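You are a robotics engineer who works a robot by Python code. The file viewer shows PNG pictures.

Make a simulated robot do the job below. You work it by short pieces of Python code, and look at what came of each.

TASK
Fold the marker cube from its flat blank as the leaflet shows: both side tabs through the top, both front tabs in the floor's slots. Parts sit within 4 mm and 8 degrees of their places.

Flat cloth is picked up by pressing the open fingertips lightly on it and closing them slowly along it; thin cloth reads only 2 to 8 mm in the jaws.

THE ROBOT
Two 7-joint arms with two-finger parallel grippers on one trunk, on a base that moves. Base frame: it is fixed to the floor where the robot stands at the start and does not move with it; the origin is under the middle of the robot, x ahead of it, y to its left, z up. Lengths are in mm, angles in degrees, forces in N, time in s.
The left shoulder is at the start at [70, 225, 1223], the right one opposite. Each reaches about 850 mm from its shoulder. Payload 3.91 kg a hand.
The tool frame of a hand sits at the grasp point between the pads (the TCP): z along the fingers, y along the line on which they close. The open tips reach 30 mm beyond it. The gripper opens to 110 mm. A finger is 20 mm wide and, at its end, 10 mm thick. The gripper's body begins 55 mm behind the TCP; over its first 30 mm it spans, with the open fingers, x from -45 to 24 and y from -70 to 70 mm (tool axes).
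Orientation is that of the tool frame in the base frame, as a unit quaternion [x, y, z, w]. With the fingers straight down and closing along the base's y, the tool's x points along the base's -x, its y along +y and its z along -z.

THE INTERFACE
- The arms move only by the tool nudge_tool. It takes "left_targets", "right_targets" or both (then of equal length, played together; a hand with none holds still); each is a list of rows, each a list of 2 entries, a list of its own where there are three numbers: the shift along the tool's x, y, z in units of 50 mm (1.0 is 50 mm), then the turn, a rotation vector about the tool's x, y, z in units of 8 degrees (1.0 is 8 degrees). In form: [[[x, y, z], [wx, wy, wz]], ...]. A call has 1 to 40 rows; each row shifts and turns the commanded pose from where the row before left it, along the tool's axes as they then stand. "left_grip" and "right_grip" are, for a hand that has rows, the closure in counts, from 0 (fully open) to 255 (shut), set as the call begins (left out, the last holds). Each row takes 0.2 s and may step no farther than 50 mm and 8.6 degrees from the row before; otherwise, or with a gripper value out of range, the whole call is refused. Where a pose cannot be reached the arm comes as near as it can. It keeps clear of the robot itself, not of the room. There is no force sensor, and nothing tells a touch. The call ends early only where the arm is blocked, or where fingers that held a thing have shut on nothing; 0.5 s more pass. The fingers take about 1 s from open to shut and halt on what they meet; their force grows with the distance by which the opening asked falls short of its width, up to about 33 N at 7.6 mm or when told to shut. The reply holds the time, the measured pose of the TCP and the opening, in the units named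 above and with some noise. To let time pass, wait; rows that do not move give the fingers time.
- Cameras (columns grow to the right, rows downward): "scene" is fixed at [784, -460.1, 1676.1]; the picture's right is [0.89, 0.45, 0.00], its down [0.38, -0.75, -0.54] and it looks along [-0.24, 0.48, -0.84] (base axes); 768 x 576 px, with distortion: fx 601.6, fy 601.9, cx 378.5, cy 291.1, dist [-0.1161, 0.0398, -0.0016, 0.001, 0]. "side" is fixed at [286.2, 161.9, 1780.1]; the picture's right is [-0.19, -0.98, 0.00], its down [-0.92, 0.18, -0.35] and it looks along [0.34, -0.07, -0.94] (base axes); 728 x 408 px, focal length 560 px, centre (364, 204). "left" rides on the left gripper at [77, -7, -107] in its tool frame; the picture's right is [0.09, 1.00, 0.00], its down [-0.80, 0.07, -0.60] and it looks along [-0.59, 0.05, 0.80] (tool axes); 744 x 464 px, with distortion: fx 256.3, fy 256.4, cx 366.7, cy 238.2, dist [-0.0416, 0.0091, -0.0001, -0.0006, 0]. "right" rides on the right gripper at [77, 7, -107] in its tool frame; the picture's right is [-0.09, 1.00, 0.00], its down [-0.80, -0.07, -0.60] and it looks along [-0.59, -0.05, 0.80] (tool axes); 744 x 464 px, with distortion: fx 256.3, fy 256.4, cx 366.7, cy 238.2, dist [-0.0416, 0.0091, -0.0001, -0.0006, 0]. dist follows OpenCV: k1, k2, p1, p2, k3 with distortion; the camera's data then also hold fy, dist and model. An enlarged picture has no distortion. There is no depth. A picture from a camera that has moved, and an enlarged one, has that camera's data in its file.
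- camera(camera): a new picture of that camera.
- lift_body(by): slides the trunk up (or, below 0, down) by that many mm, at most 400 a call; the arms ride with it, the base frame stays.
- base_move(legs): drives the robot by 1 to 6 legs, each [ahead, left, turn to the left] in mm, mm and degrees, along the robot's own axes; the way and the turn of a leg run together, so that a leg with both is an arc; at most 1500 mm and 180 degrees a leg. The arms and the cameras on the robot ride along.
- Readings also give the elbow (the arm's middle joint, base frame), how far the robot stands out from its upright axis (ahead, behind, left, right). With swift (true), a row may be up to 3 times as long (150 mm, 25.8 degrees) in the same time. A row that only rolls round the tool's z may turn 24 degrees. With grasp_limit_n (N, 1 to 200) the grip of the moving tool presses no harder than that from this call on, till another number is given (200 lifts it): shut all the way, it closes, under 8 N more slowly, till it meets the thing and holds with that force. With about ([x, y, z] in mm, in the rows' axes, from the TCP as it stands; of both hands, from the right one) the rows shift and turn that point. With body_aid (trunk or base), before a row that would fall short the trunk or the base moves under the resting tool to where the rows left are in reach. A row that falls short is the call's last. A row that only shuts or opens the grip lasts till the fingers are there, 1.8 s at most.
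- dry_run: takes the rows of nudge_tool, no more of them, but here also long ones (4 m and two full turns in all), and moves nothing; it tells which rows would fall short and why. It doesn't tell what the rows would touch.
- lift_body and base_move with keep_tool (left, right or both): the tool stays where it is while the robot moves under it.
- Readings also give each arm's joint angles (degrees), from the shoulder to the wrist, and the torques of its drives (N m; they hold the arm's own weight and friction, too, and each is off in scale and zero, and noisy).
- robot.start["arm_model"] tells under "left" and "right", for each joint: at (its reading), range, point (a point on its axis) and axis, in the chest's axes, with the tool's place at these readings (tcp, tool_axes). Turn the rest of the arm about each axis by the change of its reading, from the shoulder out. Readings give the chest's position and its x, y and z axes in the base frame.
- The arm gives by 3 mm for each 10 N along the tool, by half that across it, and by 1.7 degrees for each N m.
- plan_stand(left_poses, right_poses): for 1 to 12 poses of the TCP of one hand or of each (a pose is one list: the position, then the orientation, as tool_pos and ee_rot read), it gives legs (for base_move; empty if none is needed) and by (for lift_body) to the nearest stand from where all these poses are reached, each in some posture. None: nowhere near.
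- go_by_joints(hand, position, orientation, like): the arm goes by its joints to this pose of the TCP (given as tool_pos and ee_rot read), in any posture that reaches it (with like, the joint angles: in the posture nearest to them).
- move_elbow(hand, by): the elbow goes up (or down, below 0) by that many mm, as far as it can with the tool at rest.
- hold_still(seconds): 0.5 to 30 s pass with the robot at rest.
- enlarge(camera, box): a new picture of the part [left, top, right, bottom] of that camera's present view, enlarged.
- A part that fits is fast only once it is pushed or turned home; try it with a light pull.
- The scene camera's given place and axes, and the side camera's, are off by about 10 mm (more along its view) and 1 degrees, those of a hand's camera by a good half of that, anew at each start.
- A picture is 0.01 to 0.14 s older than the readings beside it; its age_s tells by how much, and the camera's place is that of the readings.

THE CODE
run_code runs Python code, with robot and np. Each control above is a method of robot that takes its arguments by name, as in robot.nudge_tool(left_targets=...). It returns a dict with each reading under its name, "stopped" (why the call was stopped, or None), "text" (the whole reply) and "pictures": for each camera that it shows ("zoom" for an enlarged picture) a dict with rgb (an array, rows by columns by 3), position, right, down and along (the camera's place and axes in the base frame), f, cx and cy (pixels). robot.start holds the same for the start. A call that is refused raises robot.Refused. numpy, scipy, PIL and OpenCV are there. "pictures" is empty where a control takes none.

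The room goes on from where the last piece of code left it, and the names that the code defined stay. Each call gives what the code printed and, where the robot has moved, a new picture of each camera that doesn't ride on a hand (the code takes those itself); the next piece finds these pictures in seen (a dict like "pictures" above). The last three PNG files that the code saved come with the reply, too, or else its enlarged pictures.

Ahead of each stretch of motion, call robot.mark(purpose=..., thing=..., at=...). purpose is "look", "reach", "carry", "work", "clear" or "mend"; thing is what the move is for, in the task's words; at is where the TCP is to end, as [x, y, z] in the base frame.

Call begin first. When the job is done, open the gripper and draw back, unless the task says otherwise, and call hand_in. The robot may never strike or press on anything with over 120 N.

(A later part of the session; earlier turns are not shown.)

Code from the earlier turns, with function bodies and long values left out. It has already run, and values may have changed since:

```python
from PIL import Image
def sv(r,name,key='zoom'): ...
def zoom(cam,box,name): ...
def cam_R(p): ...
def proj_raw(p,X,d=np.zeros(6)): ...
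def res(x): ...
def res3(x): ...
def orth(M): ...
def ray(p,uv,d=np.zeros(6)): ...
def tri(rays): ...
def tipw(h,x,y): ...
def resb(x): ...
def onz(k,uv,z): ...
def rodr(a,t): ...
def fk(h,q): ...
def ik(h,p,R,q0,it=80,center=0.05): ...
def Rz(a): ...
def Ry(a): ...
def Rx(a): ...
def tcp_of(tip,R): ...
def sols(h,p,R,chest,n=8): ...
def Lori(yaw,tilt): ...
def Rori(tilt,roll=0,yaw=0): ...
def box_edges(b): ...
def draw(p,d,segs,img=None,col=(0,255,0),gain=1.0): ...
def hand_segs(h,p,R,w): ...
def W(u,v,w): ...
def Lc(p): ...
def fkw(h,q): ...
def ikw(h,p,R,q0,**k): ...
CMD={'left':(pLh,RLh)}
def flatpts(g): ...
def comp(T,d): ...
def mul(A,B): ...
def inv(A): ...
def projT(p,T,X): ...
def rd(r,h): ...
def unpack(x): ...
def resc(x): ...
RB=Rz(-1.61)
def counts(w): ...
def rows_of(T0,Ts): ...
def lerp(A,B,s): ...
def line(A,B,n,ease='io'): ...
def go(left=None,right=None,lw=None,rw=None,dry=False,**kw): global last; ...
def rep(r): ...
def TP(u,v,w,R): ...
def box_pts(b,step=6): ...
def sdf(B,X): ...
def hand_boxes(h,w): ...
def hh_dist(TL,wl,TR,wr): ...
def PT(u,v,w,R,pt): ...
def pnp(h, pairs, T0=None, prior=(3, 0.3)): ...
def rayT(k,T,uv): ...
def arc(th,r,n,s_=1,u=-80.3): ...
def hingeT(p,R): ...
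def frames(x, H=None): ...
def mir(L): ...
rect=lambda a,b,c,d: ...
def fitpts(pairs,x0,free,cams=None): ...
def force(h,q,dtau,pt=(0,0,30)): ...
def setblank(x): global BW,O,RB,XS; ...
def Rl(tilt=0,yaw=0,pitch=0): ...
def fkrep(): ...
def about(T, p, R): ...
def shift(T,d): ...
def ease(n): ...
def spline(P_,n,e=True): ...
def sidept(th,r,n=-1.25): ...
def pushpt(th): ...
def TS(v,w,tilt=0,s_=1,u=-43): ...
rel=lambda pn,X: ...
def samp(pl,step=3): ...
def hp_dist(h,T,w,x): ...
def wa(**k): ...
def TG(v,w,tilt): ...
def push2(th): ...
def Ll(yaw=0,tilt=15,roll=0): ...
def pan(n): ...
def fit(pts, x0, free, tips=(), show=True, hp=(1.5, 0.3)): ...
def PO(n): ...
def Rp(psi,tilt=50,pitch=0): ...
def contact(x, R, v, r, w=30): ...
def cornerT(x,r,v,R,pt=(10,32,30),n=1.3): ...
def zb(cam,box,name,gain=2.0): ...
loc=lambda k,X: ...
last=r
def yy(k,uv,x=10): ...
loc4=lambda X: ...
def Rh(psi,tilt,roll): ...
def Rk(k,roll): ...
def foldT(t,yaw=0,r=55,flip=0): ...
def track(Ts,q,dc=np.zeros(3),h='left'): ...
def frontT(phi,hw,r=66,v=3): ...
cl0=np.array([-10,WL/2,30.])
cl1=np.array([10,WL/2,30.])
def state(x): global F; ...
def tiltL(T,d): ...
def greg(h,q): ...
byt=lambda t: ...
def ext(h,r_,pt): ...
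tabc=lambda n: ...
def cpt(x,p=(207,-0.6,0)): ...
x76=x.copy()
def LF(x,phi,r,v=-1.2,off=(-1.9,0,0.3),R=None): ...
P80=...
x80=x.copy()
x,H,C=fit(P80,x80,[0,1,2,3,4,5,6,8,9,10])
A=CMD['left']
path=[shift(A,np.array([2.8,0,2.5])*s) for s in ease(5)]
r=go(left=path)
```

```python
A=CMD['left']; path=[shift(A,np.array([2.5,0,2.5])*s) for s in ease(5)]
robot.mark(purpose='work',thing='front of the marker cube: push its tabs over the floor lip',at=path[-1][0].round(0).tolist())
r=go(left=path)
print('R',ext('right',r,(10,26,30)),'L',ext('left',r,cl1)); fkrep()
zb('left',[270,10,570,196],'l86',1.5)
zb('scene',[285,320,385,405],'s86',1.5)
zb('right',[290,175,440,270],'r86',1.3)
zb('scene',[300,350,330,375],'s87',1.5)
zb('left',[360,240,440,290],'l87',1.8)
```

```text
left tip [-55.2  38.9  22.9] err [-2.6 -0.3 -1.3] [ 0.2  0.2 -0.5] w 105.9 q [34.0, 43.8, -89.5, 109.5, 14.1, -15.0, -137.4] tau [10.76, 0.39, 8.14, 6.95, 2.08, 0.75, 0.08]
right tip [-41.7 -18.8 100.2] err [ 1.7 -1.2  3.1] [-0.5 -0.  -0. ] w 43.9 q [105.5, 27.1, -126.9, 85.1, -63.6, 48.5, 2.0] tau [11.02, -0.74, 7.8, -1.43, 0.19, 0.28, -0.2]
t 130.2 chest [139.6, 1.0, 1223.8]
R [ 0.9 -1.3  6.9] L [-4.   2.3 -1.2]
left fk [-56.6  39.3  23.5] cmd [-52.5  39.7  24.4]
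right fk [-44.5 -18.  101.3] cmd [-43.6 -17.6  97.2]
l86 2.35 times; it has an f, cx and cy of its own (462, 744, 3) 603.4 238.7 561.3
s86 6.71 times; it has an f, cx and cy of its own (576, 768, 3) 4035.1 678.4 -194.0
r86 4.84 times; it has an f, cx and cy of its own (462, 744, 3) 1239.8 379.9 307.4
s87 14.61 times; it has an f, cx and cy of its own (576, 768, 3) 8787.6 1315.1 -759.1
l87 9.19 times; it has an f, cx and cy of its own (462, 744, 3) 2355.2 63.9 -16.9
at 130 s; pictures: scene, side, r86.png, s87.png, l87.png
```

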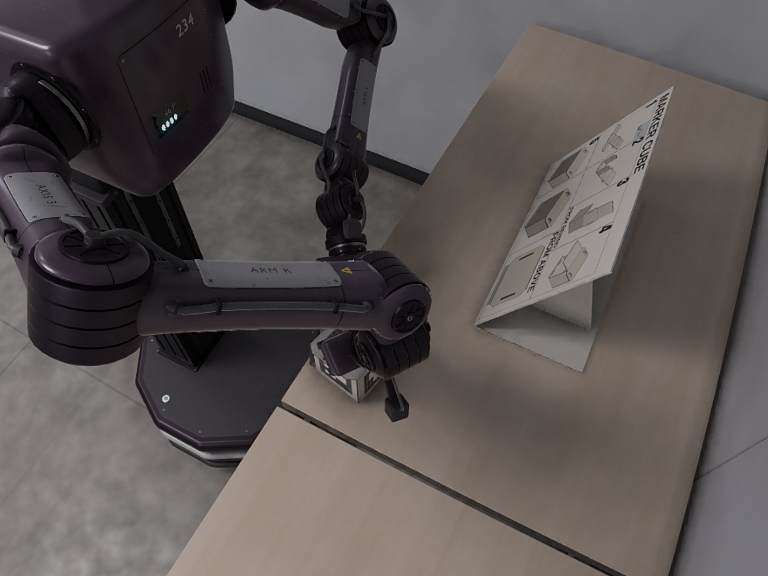

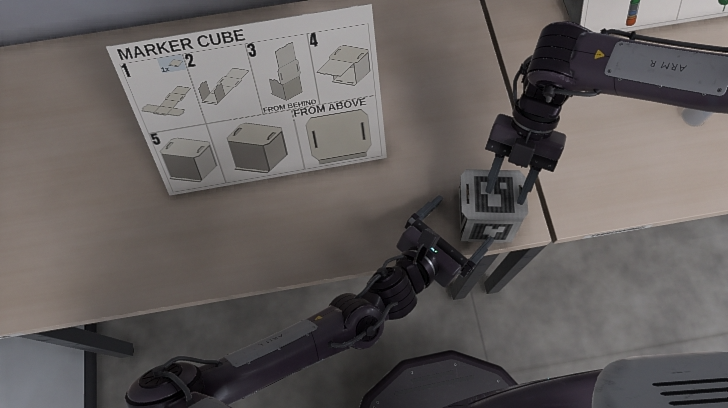

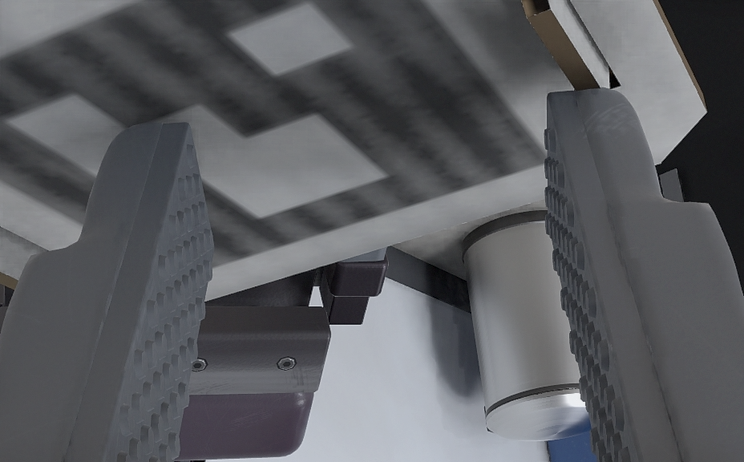

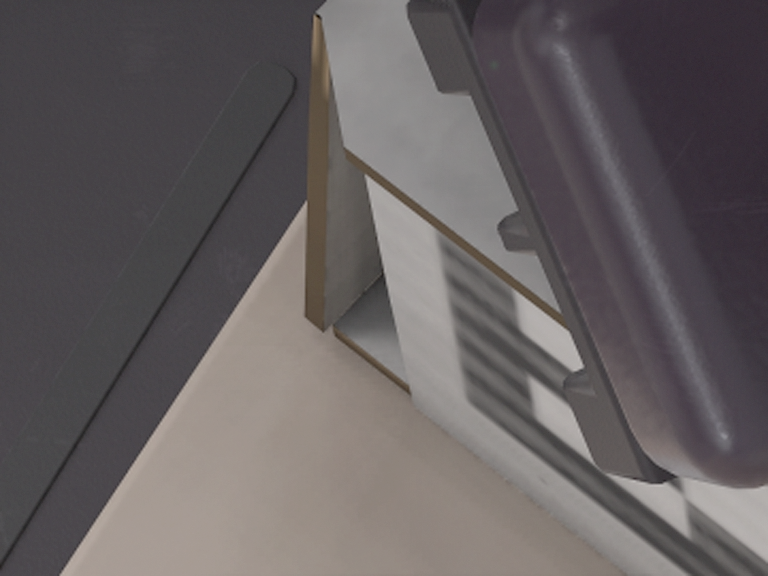

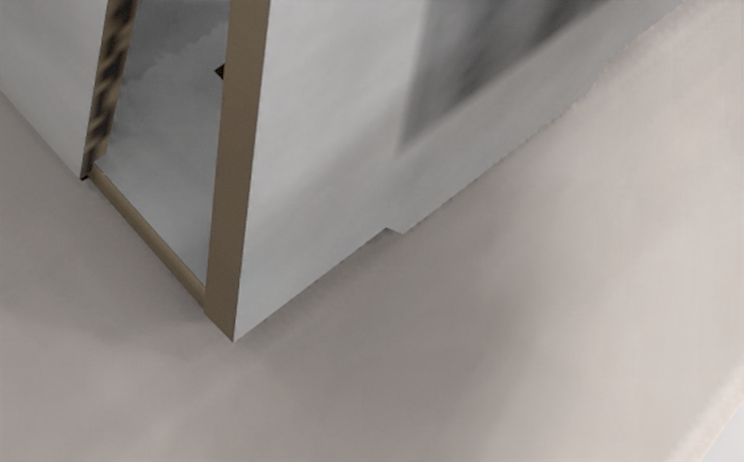

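```python
zb('side',[435,160,555,250],'d88',1.5)
Image.open('l86.png').save('a.png'); Image.open('s86.png').save('b.png')
```

```text
d88 4.53 times; it has an f, cx and cy of its own (408, 728, 3) 2540.9 -229.9 199.5
at 130 s; pictures: d88.png, a.png, b.png
```

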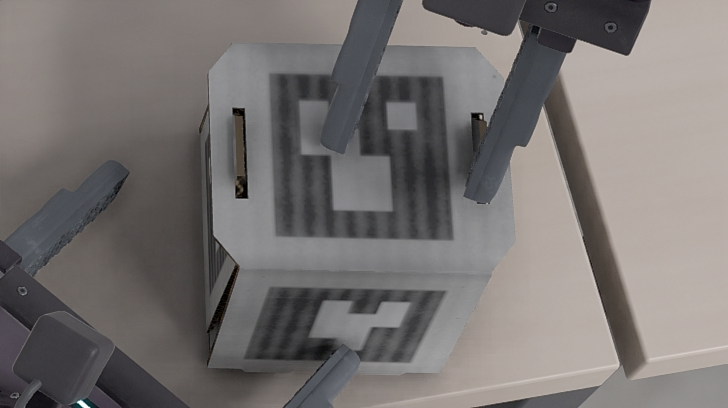

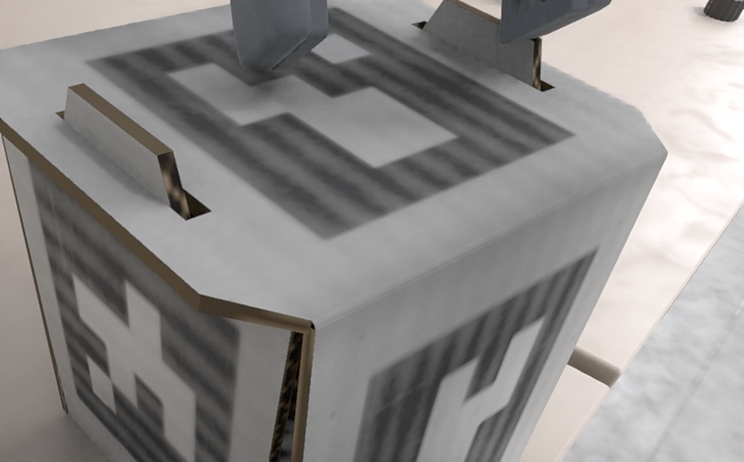

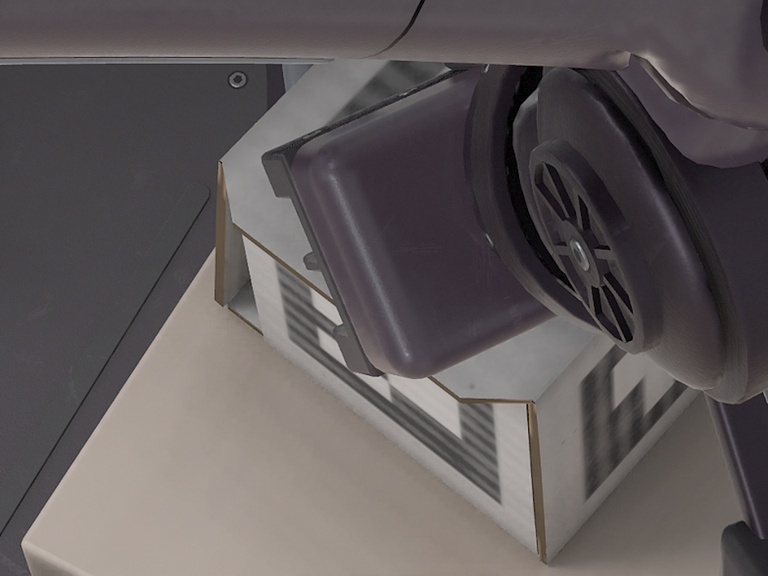

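```python
P86={'l86':{'T1b-':(68,87),'T1b':(82,84),'T1f-':(157,155),'T1f':(172,150),'S1bo-':(185,221),'S1bi-':(212,211),'S1ao-':(55,114),'W1b-':(199,294),'W1b':(199,311),'S2bi-':(542,92),'S2bo-':(555,87),'S2ai-':(412,25)},
'l87':{'E1-':(233,343),'G1ob':(213,70),'C1':(95,163),'K1o0-':(385,228),'K1o-':(402,234)},
's87':{'F2':(333,328),'E2':(324,331),'E2-':(304,316),'W2b-':(345,148)},'s86':{'W2a-':(459,398)},
'd88':{'S1ao-':(232,107),'S1ai-':(245,108),'S1bo-':(235,199),'S1bi-':(247,199),'S2ai-':(471,112),'S2ao-':(484,113)}}
x,H,C=fit(P86,x80,[0,1,2,3,4,5,6,8,9,10]); state(x)
x,H,C=fit(P86,x80,[0,1,5,6,8,9,10]); state(x); x86=x.copy(); setblank(x86)
def LR(ps,ta,ro): return Ll(ps,ta)@Rz(ro)
print((RB.T@LR(65,10,25)).round(2)); print((RB.T@CMD['left'][1]).round(2)); print((RB.T@CMD['right'][1]).round(2))
q0=last['left_joint angles']
for ps in (55,65,75):
    for ta in (0,10):
        for ro in (20,35):
            R=LR(ps,ta,ro); T=PT(-53,50,88,R,(10,-30,30)); q,e,mg,el=ikw('left',T[0],T[1],q0); print(ps,ta,ro,np.round(q),np.round(e,1),np.round(mg,1),el.round())
```

```text
x [  4.11   4.18   0.14  -0.08   0.38 -11.39  89.58  89.73  90.49  90.11
  81.87]
sd [0.14 0.19 0.36 0.11 0.15 0.19 0.12 0.14 0.2  0.2 ]
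res [ 0.5  1.   1.8  0.2 -1.2 -0.2 -0.4 -0.1 -0.7 -0.7 -0.9 -0.3 -0.1 -0.7
  1.  -0.1  0.4  1.  -0.1  0.3  0.9  0.3 -1.  -0.5  2.1 -3.2  0.5  0.5
 -3.4 -0.8 -5.4  3.3  1.1  0.3 -1.2 -0.3  0.2  0.8  1.6 -0.1 -0.8 -0.6
  1.2  0.6 -0.1  0.8 -0.   0.1 -0.  -0.8  1.3 -0.5 -0.5  0.4 -0.3 -0.4]
left true tip [-55.79  39.55  23.77] true-cmd [-3.33 -0.14 -0.59] [ 0.08  0.29 -0.31]
right true tip [-43.6  -17.61  97.2 ] true-cmd [-0. -0. -0.] [0. 0. 0.]
hinge45 [-88.36   0.    90.09] tab in [-98.82  30.6    0.49] tab out [-101.54   30.6     0.85]
L corners on front [array([257.3,   2.4,  -3.7]), array([238.2,  -2.6,  -0.5])] R on top [array([124.6,   4.1,   1.8])]
x [  4.06   4.37   0.     0.     0.   -11.45  89.4   89.73  90.18  90.47
  81.49]
sd [0.11 0.1  0.1  0.1  0.09 0.14 0.13]
res [ 0.5  0.9  1.9  0.1 -0.9  0.7 -0.   0.8 -0.8 -1.3 -1.  -0.8 -0.2 -2.5
  0.9 -0.4  0.2  0.6 -0.4  0.3  0.6  0.3 -0.8 -1.4  2.  -2.9  0.5  0.3
 -3.4 -1.1 -5.4  3.8  1.1  0.9 -0.2 -0.3  0.9  0.8  2.4 -0.1 -2.   0.2
  0.2  0.1 -0.   1.1  0.1  0.4 -0.1 -0.2  1.1  0.1 -0.5  1.1 -0.3  0.4]
left true tip [-55.9   39.78  23.54] true-cmd [-3.44  0.08 -0.82] [ 0.16  0.16 -0.35]
right true tip [-43.6  -17.61  97.2 ] true-cmd [-0. -0. -0.] [0. 0. 0.]
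hinge45 [-87.88   0.    90.01] tab in [-98.86  30.6    0.47] tab out [-101.58   30.6     0.85]
L corners on front [array([257.2,   2.4,  -3.8]), array([238.1,  -2.5,  -0.6])] R on top [array([124.4,   4.1,   1.7])]
[[-0.32 -0.85  0.42]
 [-0.32 -0.32 -0.89]
 [ 0.89 -0.42 -0.17]]
[[ 0.29 -0.64  0.71]
 [-0.24 -0.76 -0.6 ]
 [ 0.93  0.   -0.37]]
[[ 0.78 -0.36 -0.52]
 [-0.33 -0.93  0.16]
 [-0.54  0.05 -0.84]]
55 0 20 [  47.   43. -108.   99.   32.   18. -149.] 0.0 22.8 [ 371.  415. 1059.]
55 0 35 [  52.   40. -116.   97.   38.   17. -160.] 0.0 12.4 [ 390.  406. 1069.]
55 10 20 [  51.   47. -106.  107.   20.    8. -150.] 0.0 22.1 [ 371.  432. 1081.]
55 10 35 [  58.   45. -115.  105.   26.    8. -161.] 0.0 11.2 [ 391.  425. 1095.]
65 0 20 [  51.   43. -108.   95.   26.   29. -146.] 0.0 26.4 [ 384.  415. 1073.]
65 0 35 [  57.   40. -117.   92.   34.   28. -155.] 0.0 16.6 [ 402.  404. 1082.]
65 10 20 [  56.   47. -106.  102.   13.   19. -148.] 0.0 24.2 [ 383.  432. 1095.]
65 10 35 [  62.   44. -116.  100.   20.   20. -158.] 0.0 13.8 [ 402.  423. 1109.]
75 0 20 [  56.   40. -111.   89.   22.   40. -142.] 0.0 29.9 [ 402.  405. 1084.]
75 0 35 [  61.   37. -119.   86.   32.   39. -151.] 0.0 21.1 [ 418.  392. 1092.]
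75 10 20 [  62.   44. -109.   96.    8.   31. -146.] 0.0 25.9 [ 402.  422. 1109.]
75 10 35 [  67.   41. -119.   94.   17.   32. -156.] 0.0 16.3 [ 420.  411. 1123.]
at 130 s; pictures: none, as the robot has not moved
```

```python
OFFL=np.array([-2.0,0,0.])
def xphi(phi,a4=None,x=None):
    xt=(XS if x is None else x).copy()
    if a4 is not None: xt[9]=a4
    xt[10]=phi+180-xt[8]-xt[9]; return xt
def onfront(R,wd,phi,r,v,a4=None,gap=-0.6):
    # true pose: lower pad corner at (r,v); moved along the normal till the nearest tip corner touches
    F5=frames(xphi(phi,a4))[5]; n=-F5[1][:,2]
    c0=np.array([-10,wd/2,30.]); cs=np.array([[sx,wd/2+sy,30] for sx in(-10,10) for sy in (0,8)])
    p=F5[0]+F5[1]@np.array([180+r,v,0.25])-R@c0
    return (p+n*(gap-((cs-c0)@R.T@n).min()),R)
tocmd=lambda T:shift(T,-OFFL)
RW=LR(62,6,22); A=CMD['left']
Twait=onfront(RW,48,32,46,40)
F5=frames(xphi(32))[5]; print(((Twait[0]+RW@cl0-F5[0])@F5[1]).round(1))
path=[]
for s in ease(7):
    R=lerp(A,Twait,s)[1]; phi=82+(28-82)*s
    T=onfront(R,106,phi,77-4*s,2+26*s); 
    path.append(T)
dlt=Twait[0]-path[-1][0]; print(dlt.round(1))
path=[(T[0]+dlt*s,T[1]) for T,s in zip(path,ease(7))]
for T,s in zip(path,ease(7)):
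    print(Lc(T[0]+T[1]@cl0).round(1),hp_dist('left',T,106,xphi(max(82-54*s,36))),hh_dist(T,106,CMD['right'],44))
path=[tocmd(T) for T in path]
print(Lc(A[0]+A[1]@cl0).round(1)); print(go(left=path,dry=True))
```

```text
[252.3  28.4  -2.9]
[ 1.2  0.1 -0.9]
[-104.4    3.3   14.9] {0: '13.3tip+', 1: '31.6tip-', 2: '39.7tip+', 3: '42.8tip-', 4: '51.5body', 5: '-0.2tip+', 'tab': 14.3} (84.1, 'Ltip+', 'Rtip+')
[-112.2    7.    17.6] {0: '19.8tip+', 1: '30.1tip-', 2: '48.2tip+', 3: '45.0tip-', 4: '50.5tip-', 5: '0.1tip+', 'tab': 16.0} (80.9, 'Ltip-', 'Rtip-')
[-124.7   12.3   24. ] {0: '33.3tip+', 1: '27.6tip-', 2: '62.4tip+', 3: '48.9tip-', 4: '36.6tip-', 5: '-0.2tip+', 'tab': 19.8} (71.3, 'Ltip-', 'Rtip-')
[-136.7   18.1   33.7] {0: '48.7tip+', 1: '24.4tip-', 2: '76.3tip+', 3: '54.0tip-', 4: '20.0tip-', 5: '-0.6tip+', 'tab': 27.0} (59.8, 'Ltip-', 'Rtip-')
[-145.4   23.4   44.3] {0: '62.2tip+', 1: '21.8tip-', 2: '87.9tip+', 3: '59.0tip-', 4: '12.4tip-', 5: '-0.9tip+', 'tab': 35.3} (53.8, 'Ltip-', 'Rtip-')
[-150.2   27.1   52.5] {0: '71.3tip+', 1: '23.8tip-', 2: '95.2tip+', 3: '60.8tip-', 4: '14.3tip-', 5: '5.2tip+', 'tab': 42.8} (54.1, 'Ltip-', 'Rtip-')
[-151.6   28.4   55.5] {0: '74.4tip+', 1: '24.5tip-', 2: '97.3tip+', 3: '61.9tip-', 4: '15.0tip-', 5: '8.4tip+', 'tab': 45.8} (54.8, 'Ltip-', 'Rtip-')
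[-100.1    2.4   15.1]
every row is in reach
at 130 s; pictures: scene, side
```

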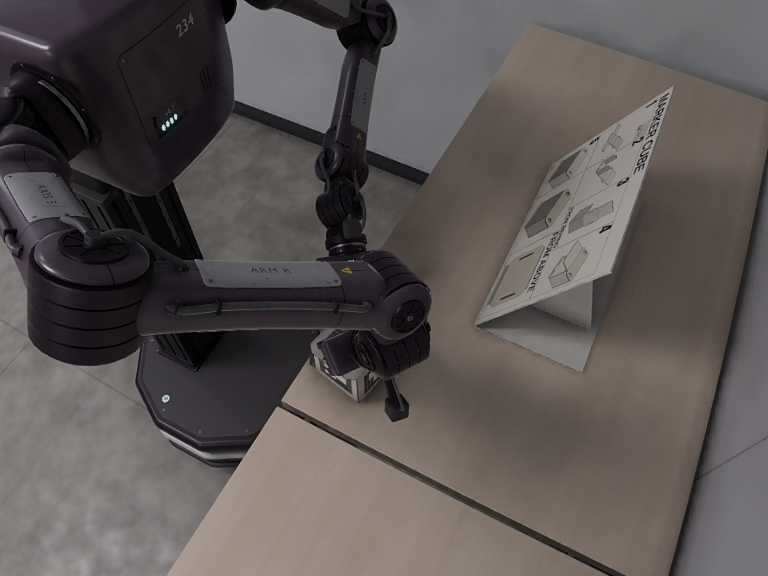

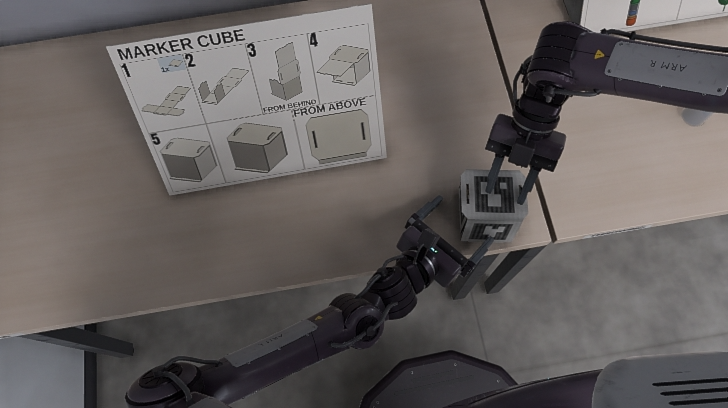

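```python
TR=PT(-40,45.5,92,CMD['right'][1],(10,-26.5,30))
TLw=onfront(RW,48,80,44,33)
print(hh_dist(TLw,48,TR,44),hh_dist(Twait,106,TR,44),hp_dist('left',TLw,48,xphi(80)))
print(go(right=line(CMD['right'],TR,6),dry=True))
robot.mark(purpose='reach',thing='left wing of the marker cube top',at=path[-1][0].round(0).tolist())
r=go(left=path)
print('R',ext('right',r,(10,26,30)),'L',ext('left',r,cl1)); fkrep()
zb('right',[290,175,440,270],'r90',1.3)
zb('scene',[275,310,385,405],'s90',1.5)
zb('left',[200,80,560,320],'l90',1.5)
```

```text
(12.4, 'Ltip-', 'Rtip-') (15.5, 'Ltip-', 'Rtip-') {0: '40.6tip+', 1: '0.4tip-', 2: '71.7tip+', 3: '48.8tip-', 4: '1.6tip-', 5: '0.3tip+', 'tab': 26.3}
every row is in reach
left tip [-108.7   47.8   83.8] err [-0.5  0.9 -0.5] [ 0.2  0.1 -0. ] w 106.1 q [42.0, 53.2, -94.5, 109.9, 10.8, 18.8, -157.7] tau [9.53, 3.39, 6.69, 5.48, 1.26, 0.83, -0.04]
right tip [-47.5 -16.7 100.3] err [ 1.6 -1.   3.1] [-0.4  0.2 -0. ] w 44.0 q [105.5, 27.1, -126.9, 85.1, -63.7, 48.5, 2.0] tau [11.08, -0.33, 7.52, -1.42, 0.23, 0.09, -0.19]
t 131.9 chest [138.7, -0.3, 1223.2]
R [ 0.5 -0.9  7.4] L [ 0.7 -1.8 -0.8]
left fk [-110.5   46.6   85. ] cmd [-108.1   47.    84.5]
right fk [-50.2 -16.7 101.3] cmd [-49.2 -15.8  97.2]
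r90 4.84 times; it has an f, cx and cy of its own (462, 744, 3) 1239.8 379.9 307.4
s90 6.00 times; it has an f, cx and cy of its own (576, 768, 3) 3611.4 678.0 -113.7
l90 1.87 times; it has an f, cx and cy of its own (462, 744, 3) 478.0 345.0 305.0
at 132 s; pictures: scene, side, r90.png, s90.png, l90.png
```

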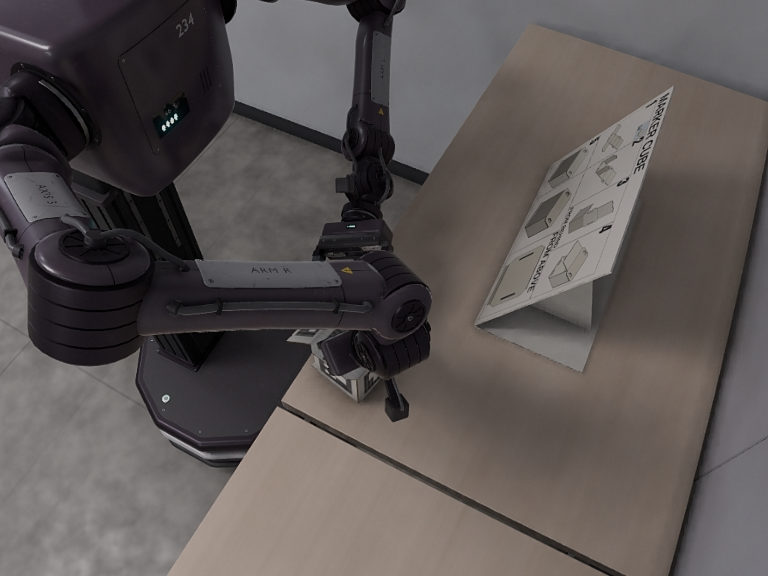

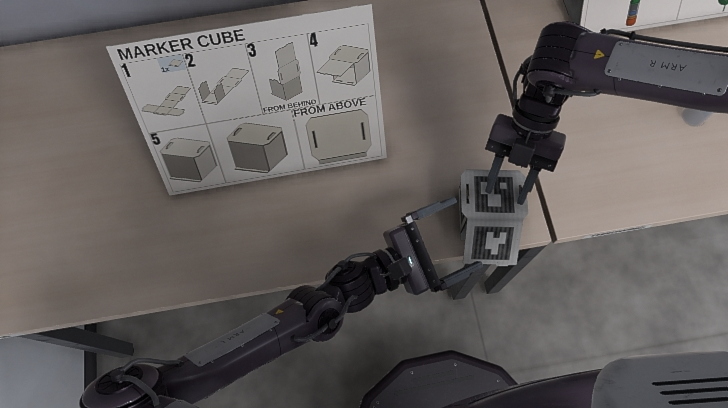

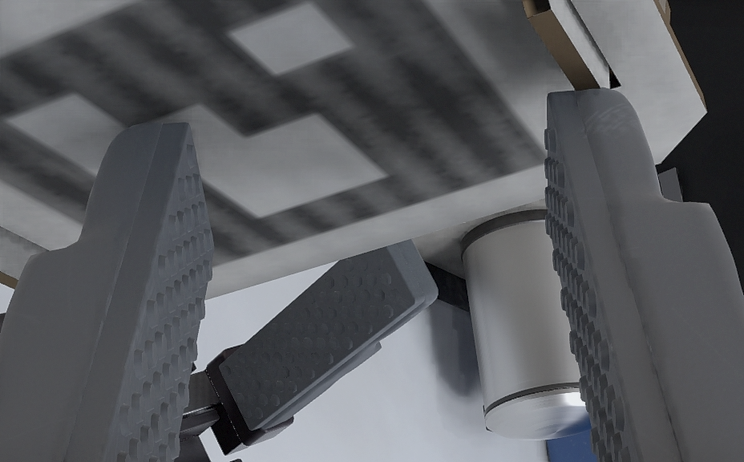

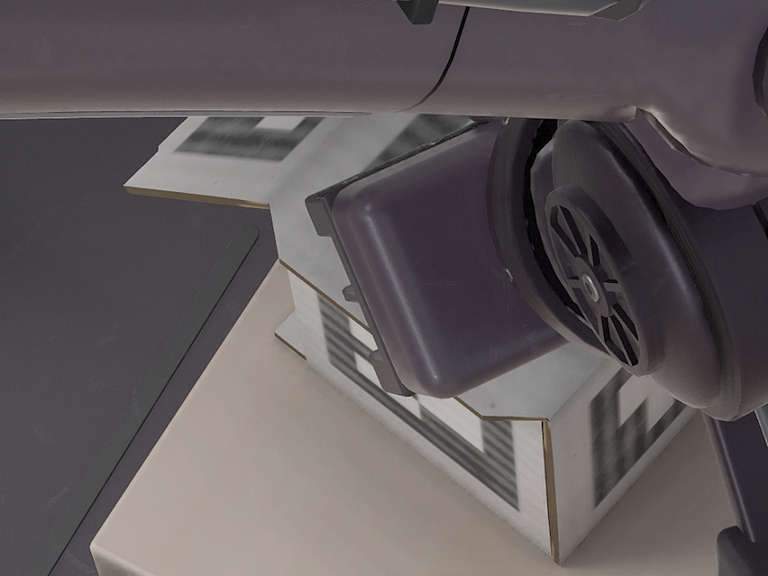

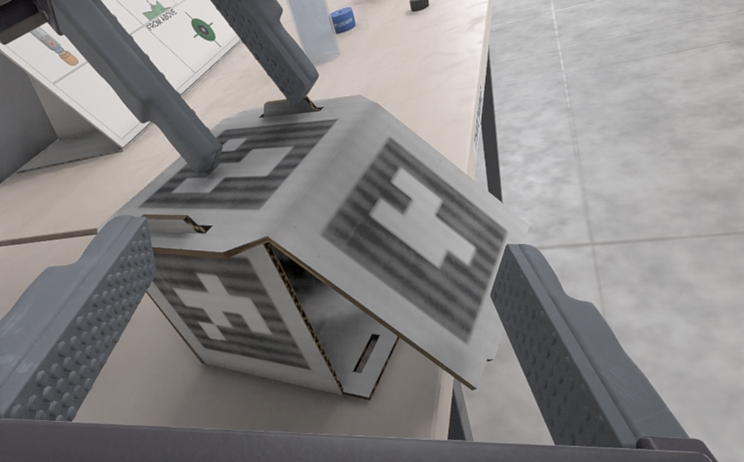

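```python
RR=CMD['right'][1]; cf=np.array([10,-26.3,30.]); p0=Lc(CMD['right'][0]+RR@cf); print(p0)
pc=np.array([-39.5,45.6,96.4]); dn=np.array([-0.33,0.06,-1])
way=[p0,p0-dn*3.2,p0+[2,6,11],(p0+pc)/2+[0,0,11],pc+[0.5,-4,6.5],pc+[0,0,2]]
pts=list(spline(way,7))+[pc,pc+dn*3,pc+dn*5.5,pc+dn*6.3]
path=[PT(*p,RR,cf) for p in pts]
for T in path: print(Lc(T[0]+RR@cf).round(1),hp_dist('right',T,44,xphi(43)))
robot.mark(purpose='reach',thing='left side tab, to hold the marker cube down',at=path[-1][0].round(0).tolist())
r=go(right=path,left=[CMD['left']],lw=48)
print('R',ext('right',r,cf),'L',ext('left',r,cl1)); fkrep()
zb('right',[290,175,440,270],'r91',1.3)
zb('side',[435,160,555,270],'d91',1.5)
zb('left',[230,110,510,300],'l91',1.5)
```

```text
[-31.8145545    5.30194541  90.50822443]
[-30.9   5.1  93. ] {0: '89.7tip-', 1: '27.9tip-', 2: '-2.1tip+', 3: '24.8fin-', 4: '0.9tip-', 5: '24.9tip+', 'tab': 92.2}
[-30.    8.3  99.4] {0: '96.1tip-', 1: '26.9tip-', 2: '3.6tip+', 3: '27.7tip-', 4: '7.3tip-', 5: '30.1tip+', 'tab': 98.7}
[-31.7  16.9 103.4] {0: '100.1tip-', 1: '21.6tip-', 2: '10.5tip+', 3: '31.2tip-', 4: '11.3tip-', 5: '32.1tip+', 'tab': 102.6}
[-36.3  27.9 104.4] {0: '101.1tip-', 1: '12.7tip-', 2: '20.1tip+', 3: '35.7tip-', 4: '12.5tip-', 5: '30.3tip+', 'tab': 103.7}
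[-38.5  38.5 103.5] {0: '100.2tip-', 1: '4.9tip-', 2: '29.8tip+', 3: '37.1tip-', 4: '11.6tip-', 5: '28.3tip+', 'tab': 102.8}
[-39.3  44.  100.8] {0: '97.6tip-', 1: '2.1tip-', 2: '34.5tip+', 3: '36.2fin-', 4: '8.8tip-', 5: '25.6tip+', 'tab': 100.0}
[-39.5  45.6  98.4] {0: '95.3tip-', 1: '-0.3tip-', 2: '35.4tip+', 3: '34.6fin-', 4: '6.5tip-', 5: '23.5tip+', 'tab': 97.7}
[-39.5  45.6  96.4] {0: '93.3tip-', 1: '-2.0tip-', 2: '34.8fin+', 3: '33.1fin-', 4: '4.5tip-', 5: '21.9tip+', 'tab': 95.7}
[-40.5  45.8  93.4] {0: '90.3tip-', 1: '-4.0tip-', 2: '33.2fin+', 3: '31.7fin-', 4: '1.7tip-', 5: '18.9tip+', 'tab': 92.7}
[-41.3  45.9  90.9] {0: '87.8tip-', 1: '-4.7tip-', 2: '31.9fin+', 3: '30.8fin-', 4: '-0.8tip-', 5: '16.3tip+', 'tab': 90.2}
[-41.6  46.   90.1] {0: '87.0tip-', 1: '-4.7tip-', 2: '31.6fin+', 3: '30.5fin-', 4: '-1.4tip-', 5: '15.5tip+', 'tab': 89.4}
left tip [-109.    48.7   85.6] err [-0.6  1.9  1.1] [-0.2  0.2  0.2] w 47.7 q [41.8, 53.1, -94.4, 109.7, 11.0, 19.2, -157.7] tau [8.99, 2.67, 6.43, 5.47, 1.31, 0.79, -0.05]
right tip [-57.2  27.1 102.9] err [1.9 1.5 6.1] [ 0.6 -0.5 -0.1] w 44.1 q [103.4, 23.6, -122.6, 84.1, -62.7, 47.3, 6.4] tau [8.38, 0.01, 4.12, -0.6, -0.83, -1.14, 0.13]
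t 134.3 chest [138.5, 0.9, 1224.2]
R [-0.3  1.4 15.4] L [ 0.1 -0.1 -0.2]
left fk [-110.5   46.5   85.3] cmd [-108.1   47.    84.5]
right fk [-58.8  26.1 104.1] cmd [-58.9  24.9  96.8]
r91 4.84 times; it has an f, cx and cy of its own (462, 744, 3) 1239.8 379.9 307.4
d91 3.71 times; it has an f, cx and cy of its own (408, 728, 3) 2078.9 -121.9 163.2
l91 2.38 times; it has an f, cx and cy of its own (462, 744, 3) 610.8 363.3 312.1
at 134 s; pictures: scene, side, r91.png, d91.png, l91.png
```

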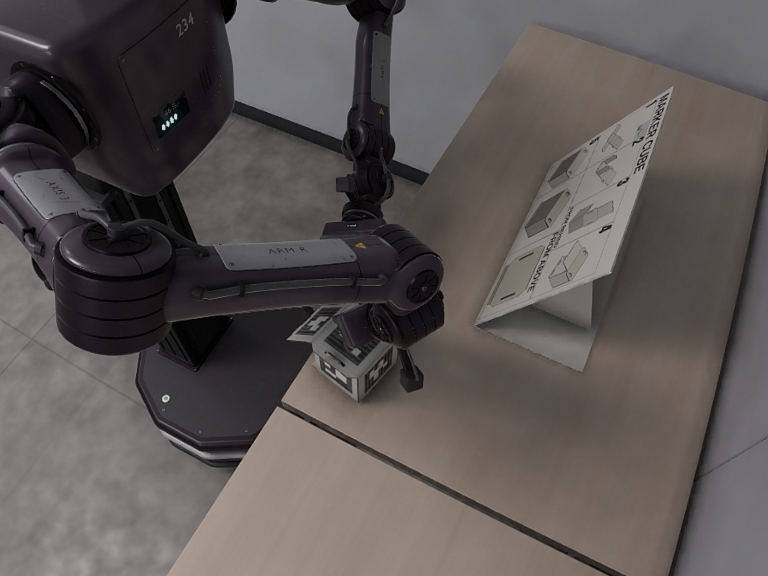

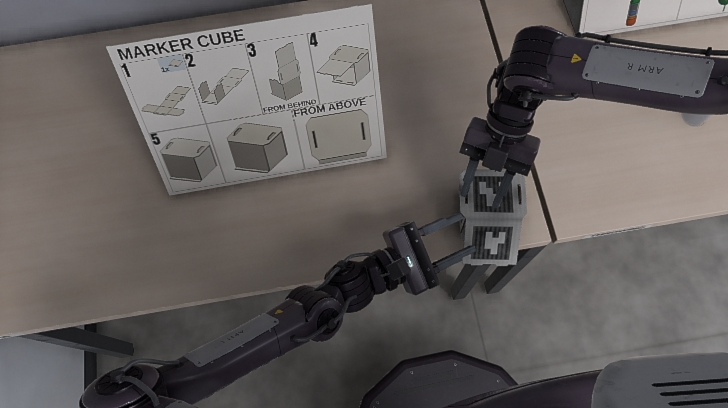

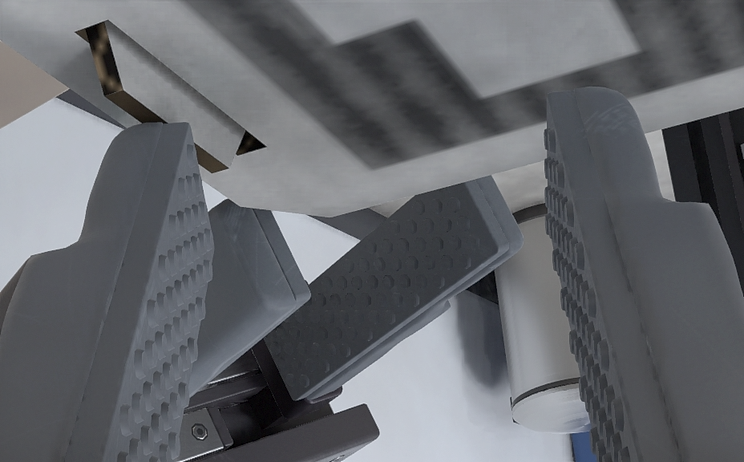

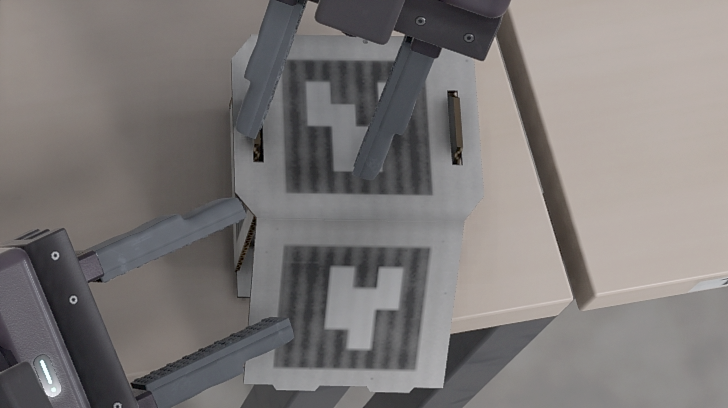

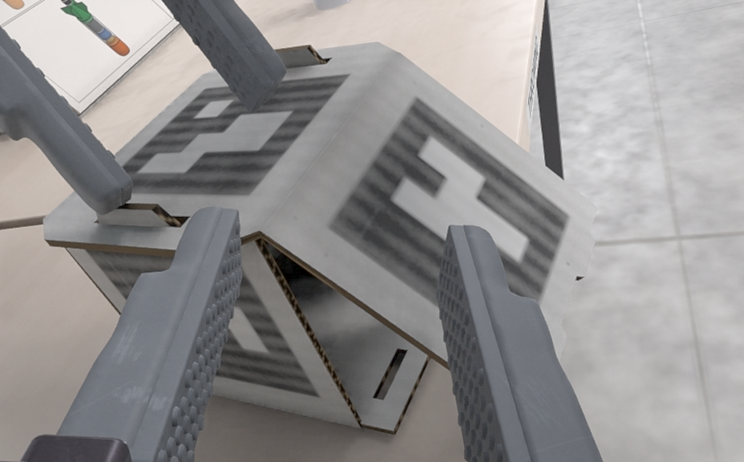

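```python
P91={'l91':{'F1':(394,430),'G1ob':(373,398),'G1of':(383,400),'G1ib':(397,349),'G1if':(406,350),'W1a-':(43,240),'H451-':(257,232),'S2bi-':(327,63)},
'd91':{'S2ai-':(447,90),'S2ao-':(458,90),'S2bo-':(464,165),'S2bi-':(453,164),'S1bo-':(253,161),'S1bi-':(264,161),'E1-':(244,383),'E2-':(443,388),'F1':(238,296)},
'r91':{'S1ao-':(75,32),'S1ai-':(105,18),'S1bi-':(267,147),'T1f':(229,167),'T1f-':(213,173),'T1b':(120,91),'T1b-':(104,96)}}
x,H,C=fit(P91,xphi(42),[0,1,5,6,8,9,10]); state(x); x91=x.copy(); setblank(x91)
print((RB.T@RW).round(2))
cpad=np.array([10,-24,30.]); chi=np.array([10,-32.5,25.]); crt=np.array([-10,24,30.])
for r_ in (43,45):
    T=onfront(RW,48,79,r_,33)
    print(r_,[Lc(T[0]+T[1]@c_).round(1) for c_ in (cpad,chi,crt)],hp_dist('left',T,48,xphi(79)))
```

```text
x [  4.7    5.94   0.     0.     0.   -11.11  89.09  89.73  89.83  90.37
  45.55]
sd [0.34 0.24 0.16 0.14 0.18 0.21 0.61]
res [-1.3  1.4 -0.8  0.2  0.7  0.6  0.  -0.7  2.1  0.1  0.4 -0.6  0.5 -1.
 -1.6  0.3  0.2  0.  -0.   0.2 -0.4 -0.6 -0.4  0.2  2.  -0.1  1.9  0.1
  0.6  0.7 -1.4 -0.4 -2.6 -0.2 -3.5  0.4  0.7  0.4  0.4 -1.   0.2  0.6
 -1.   0.1  2.2 -1.5 -0.6  0.3]
left true tip [-109.27   45.95   85.74] true-cmd [-1.2  -1.06  1.28] [1.87 0.6  0.5 ]
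right true tip [-57.95  26.94 103.22] true-cmd [0.96 2.08 6.43] [ 0.1  -0.13  0.03]
hinge45 [-87.34   0.    90.72] tab in [-149.29   30.6    25.15] tab out [-151.26   30.6    27.07]
L corners on front [array([248.9,  26.9, -20.2]), array([239.6,  21. , -37. ])] R on top [array([133.8,  45.2,  -4.2])]
[[-0.29 -0.84  0.46]
 [-0.26 -0.4  -0.88]
 [ 0.92 -0.37 -0.1 ]]
43 [array([-61.8,  46.8,  85. ]), array([-56.9,  54.6,  88.7]), array([-96.3,  33. ,  48.7])] {0: '42.4tip+', 1: '-0.1tip-', 2: '71.8tip+', 3: '49.0tip-', 4: '0.3tip-', 5: '0.2tip+', 'tab': 28.1}
45 [array([-62.1,  46.8,  83. ]), array([-57.3,  54.6,  86.7]), array([-96.7,  33. ,  46.7])] {0: '40.5tip+', 1: '-0.2tip-', 2: '71.9tip+', 3: '49.4tip-', 4: '2.2tip-', 5: '-0.0tip+', 'tab': 26.2}
at 134 s; pictures: none, as the robot has not moved
```

```python
XS[8]=90.2; XS[9]=90.45
RW2=LR(70,3,21); A=CMD['left']
kk=spline([[32,46,40],[45,53,40],[55,54,40],[68,50,39.5],[79,46.5,38]],9)
path=[]
for (phi,r_,v_),s in zip(kk,ease(9)):
    R=lerp((A[0],RW),(A[0],RW2),s)[1]; T=onfront(R,48,phi,r_,v_); path.append(T)
    print(round(phi),[Lc(T[0]+T[1]@c_).round(1) for c_ in (cpad,chi,crt)],hp_dist('left',T,48,xphi(max(phi,44))),hh_dist(T,48,shift(CMD['right'],[1,2,6]),44))
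OFFL=np.array([-1.6,0,0.5])
path=[tocmd(T) for T in path]
print(go(left=path,dry=True))
```

```text
33 [array([-93.1,  53.7, 101.2]), array([-88.2,  61.5, 104.9]), array([-127.7,   40. ,   64.9])] {0: '68.4tip+', 1: '10.4tip-', 2: '91.8tip+', 3: '80.5tip-', 4: '6.2tip-', 5: '8.5tip+', 'tab': 44.2} (28.2, 'Ltip-', 'Rtip-')
37 [array([-93.4,  53.5,  97. ]), array([-88.4,  61.2, 100.7]), array([-128.1,   40. ,   60.8])] {0: '64.9tip+', 1: '9.7tip-', 2: '92.2tip+', 3: '80.6tip-', 4: '5.9tip-', 5: '6.0tip+', 'tab': 39.7} (29.1, 'Ltip-', 'Rtip-')
43 [array([-91.9,  53.2,  91. ]), array([-86.9,  60.8,  94.6]), array([-126.9,   40. ,   54.8])] {0: '59.0tip+', 1: '8.2tip-', 2: '91.8tip+', 3: '78.9tip-', 4: '4.5tip-', 5: '1.3tip+', 'tab': 33.0} (29.6, 'Ltip-', 'Rtip-')
51 [array([-87.3,  52.7,  84.9]), array([-82. ,  60.3,  88.4]), array([-122.5,   40. ,   48.8])] {0: '51.6tip+', 1: '5.8tip-', 2: '89.9tip+', 3: '74.0tip-', 4: '1.6tip-', 5: '0.0tip+', 'tab': 26.1} (28.9, 'Ltip-', 'Rtip-')
59 [array([-80.2,  52.2,  80.6]), array([-74.8,  59.7,  84. ]), array([-115.7,   39.9,   44.6])] {0: '45.0tip+', 1: '5.2tip-', 2: '87.2tip+', 3: '66.7tip-', 4: '4.6tip-', 5: '0.2tip+', 'tab': 21.0} (27.5, 'Ltip-', 'Rtip-')
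67 [array([-72.4,  51.4,  79.9]), array([-66.9,  58.8,  83.3]), array([-108.1,   39.6,   44. ])] {0: '41.5tip+', 1: '4.4tip-', 2: '84.3tip+', 3: '58.7tip-', 4: '5.3tip-', 5: '0.3tip+', 'tab': 15.8} (23.8, 'Ltip-', 'Rtip-')
73 [array([-66.5,  50.4,  79.8]), array([-60.8,  57.7,  83.2]), array([-102.4,   38.9,   44. ])] {0: '39.5tip+', 1: '3.4tip-', 2: '82.0tip+', 3: '52.5tip-', 4: '5.5tip-', 5: '-0.1tip+', 'tab': 11.3} (20.7, 'Ltip-', 'Rtip-')
78 [array([-62.8,  49.5,  80.2]), array([-57. ,  56.7,  83.5]), array([-98.8,  38.3,  44.3])] {0: '38.8tip+', 1: '2.6tip-', 2: '80.4tip+', 3: '48.5tip-', 4: '5.1tip-', 5: '0.1tip+', 'tab': 9.6} (18.3, 'Ltip-', 'Rtip-')
79 [array([-61.5,  49.1,  80.3]), array([-55.7,  56.4,  83.6]), array([-97.5,  38. ,  44.5])] {0: '38.8tip+', 1: '2.1tip-', 2: '79.9tip+', 3: '47.2tip-', 4: '4.9tip-', 5: '0.3tip+', 'tab': 9.5} (17.5, 'Ltip-', 'Rtip-')
every row is in reach
at 134 s; pictures: scene, side
```

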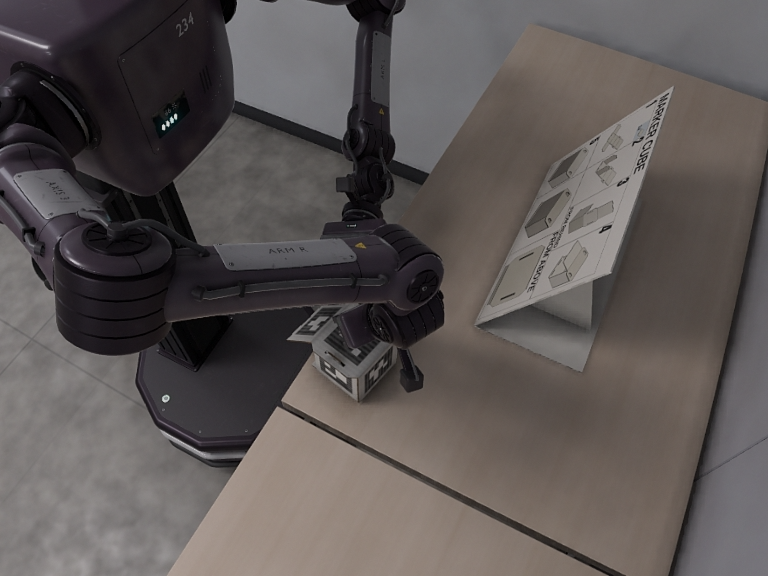

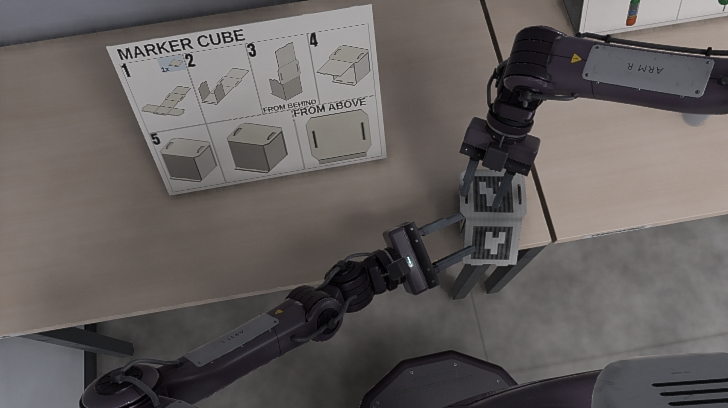

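```python
RW2=LR(70,5,21)
kk=spline([[32,46,40],[42,55,40],[53,57,40],[67,51,39.5],[79,45,37.6]],10)
path=[]
for (phi,r_,v_),s in zip(kk,ease(10)):
    R=lerp((A[0],RW),(A[0],RW2),s)[1]; T=onfront(R,48,phi,r_,v_); path.append(T)
    dd=hp_dist('left',T,48,xphi(max(phi,44))); print(round(phi),dd[1],dd[4],dd['tab'])
    assert float(dd[4][:3])>2.8
path=[tocmd(T) for T in path]
robot.mark(purpose='work',thing='front of the marker cube: fold it, one finger under the top wing',at=path[-1][0].round(0).tolist())
r=go(left=path)
print('R',ext('right',r,cf),'L',ext('left',r,crt)); fkrep()
zb('side',[435,160,555,250],'d92',1.5)
zb('right',[290,175,440,270],'r92',1.3)
zb('scene',[295,310,405,405],'s92',1.5)
zb('left',[250,120,490,320],'l92',1.5)
```

```text
33 10.6tip- 6.4tip- 44.5
35 10.4tip- 6.7tip- 40.8
40 9.5tip- 6.3tip- 35.0
47 7.2tip- 3.8tip- 28.4
55 4.8tip- 5.2tip- 22.5
63 4.1tip- 6.2tip- 21.2
69 3.0tip- 5.7tip- 18.6
75 1.9tip- 4.6tip- 16.7
78 1.1tip- 3.7tip- 17.0
79 0.8tip- 3.3tip- 17.3
left tip [-77.1  43.   63. ] err [ 0.4  0.3 -0.3] [ 0.1  0.1 -0. ] w 47.7 q [45.9, 45.8, -93.9, 96.4, 5.0, 30.6, -154.7] tau [12.57, 1.68, 8.69, 4.77, 1.9, 0.51, -0.02]
right tip [-57.4  25.3 102.9] err [1.8 1.2 6.1] [ 0.7 -0.5 -0.1] w 43.8 q [103.4, 23.8, -122.5, 84.2, -62.6, 47.2, 6.4] tau [9.22, -0.6, 4.42, -0.88, -0.76, -0.78, 0.14]
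t 136.6 chest [138.3, 0.9, 1224.0]
R [ 0.1  1.3 13.4] L [-2.6  0.7 -1.2]
left fk [-79.1  43.   63.7] cmd [-77.4  42.6  63.4]
right fk [-58.5  24.6 104.5] cmd [-59.1  23.3  96.8]
d92 4.53 times; it has an f, cx and cy of its own (408, 728, 3) 2540.9 -229.9 199.5
r92 4.84 times; it has an f, cx and cy of its own (462, 744, 3) 1239.8 379.9 307.4
s92 6.01 times; it has an f, cx and cy of its own (576, 768, 3) 3618.0 556.8 -113.9
l92 2.27 times; it has an f, cx and cy of its own (462, 744, 3) 582.5 363.8 273.2
at 137 s; pictures: scene, side, r92.png, s92.png, l92.png
```

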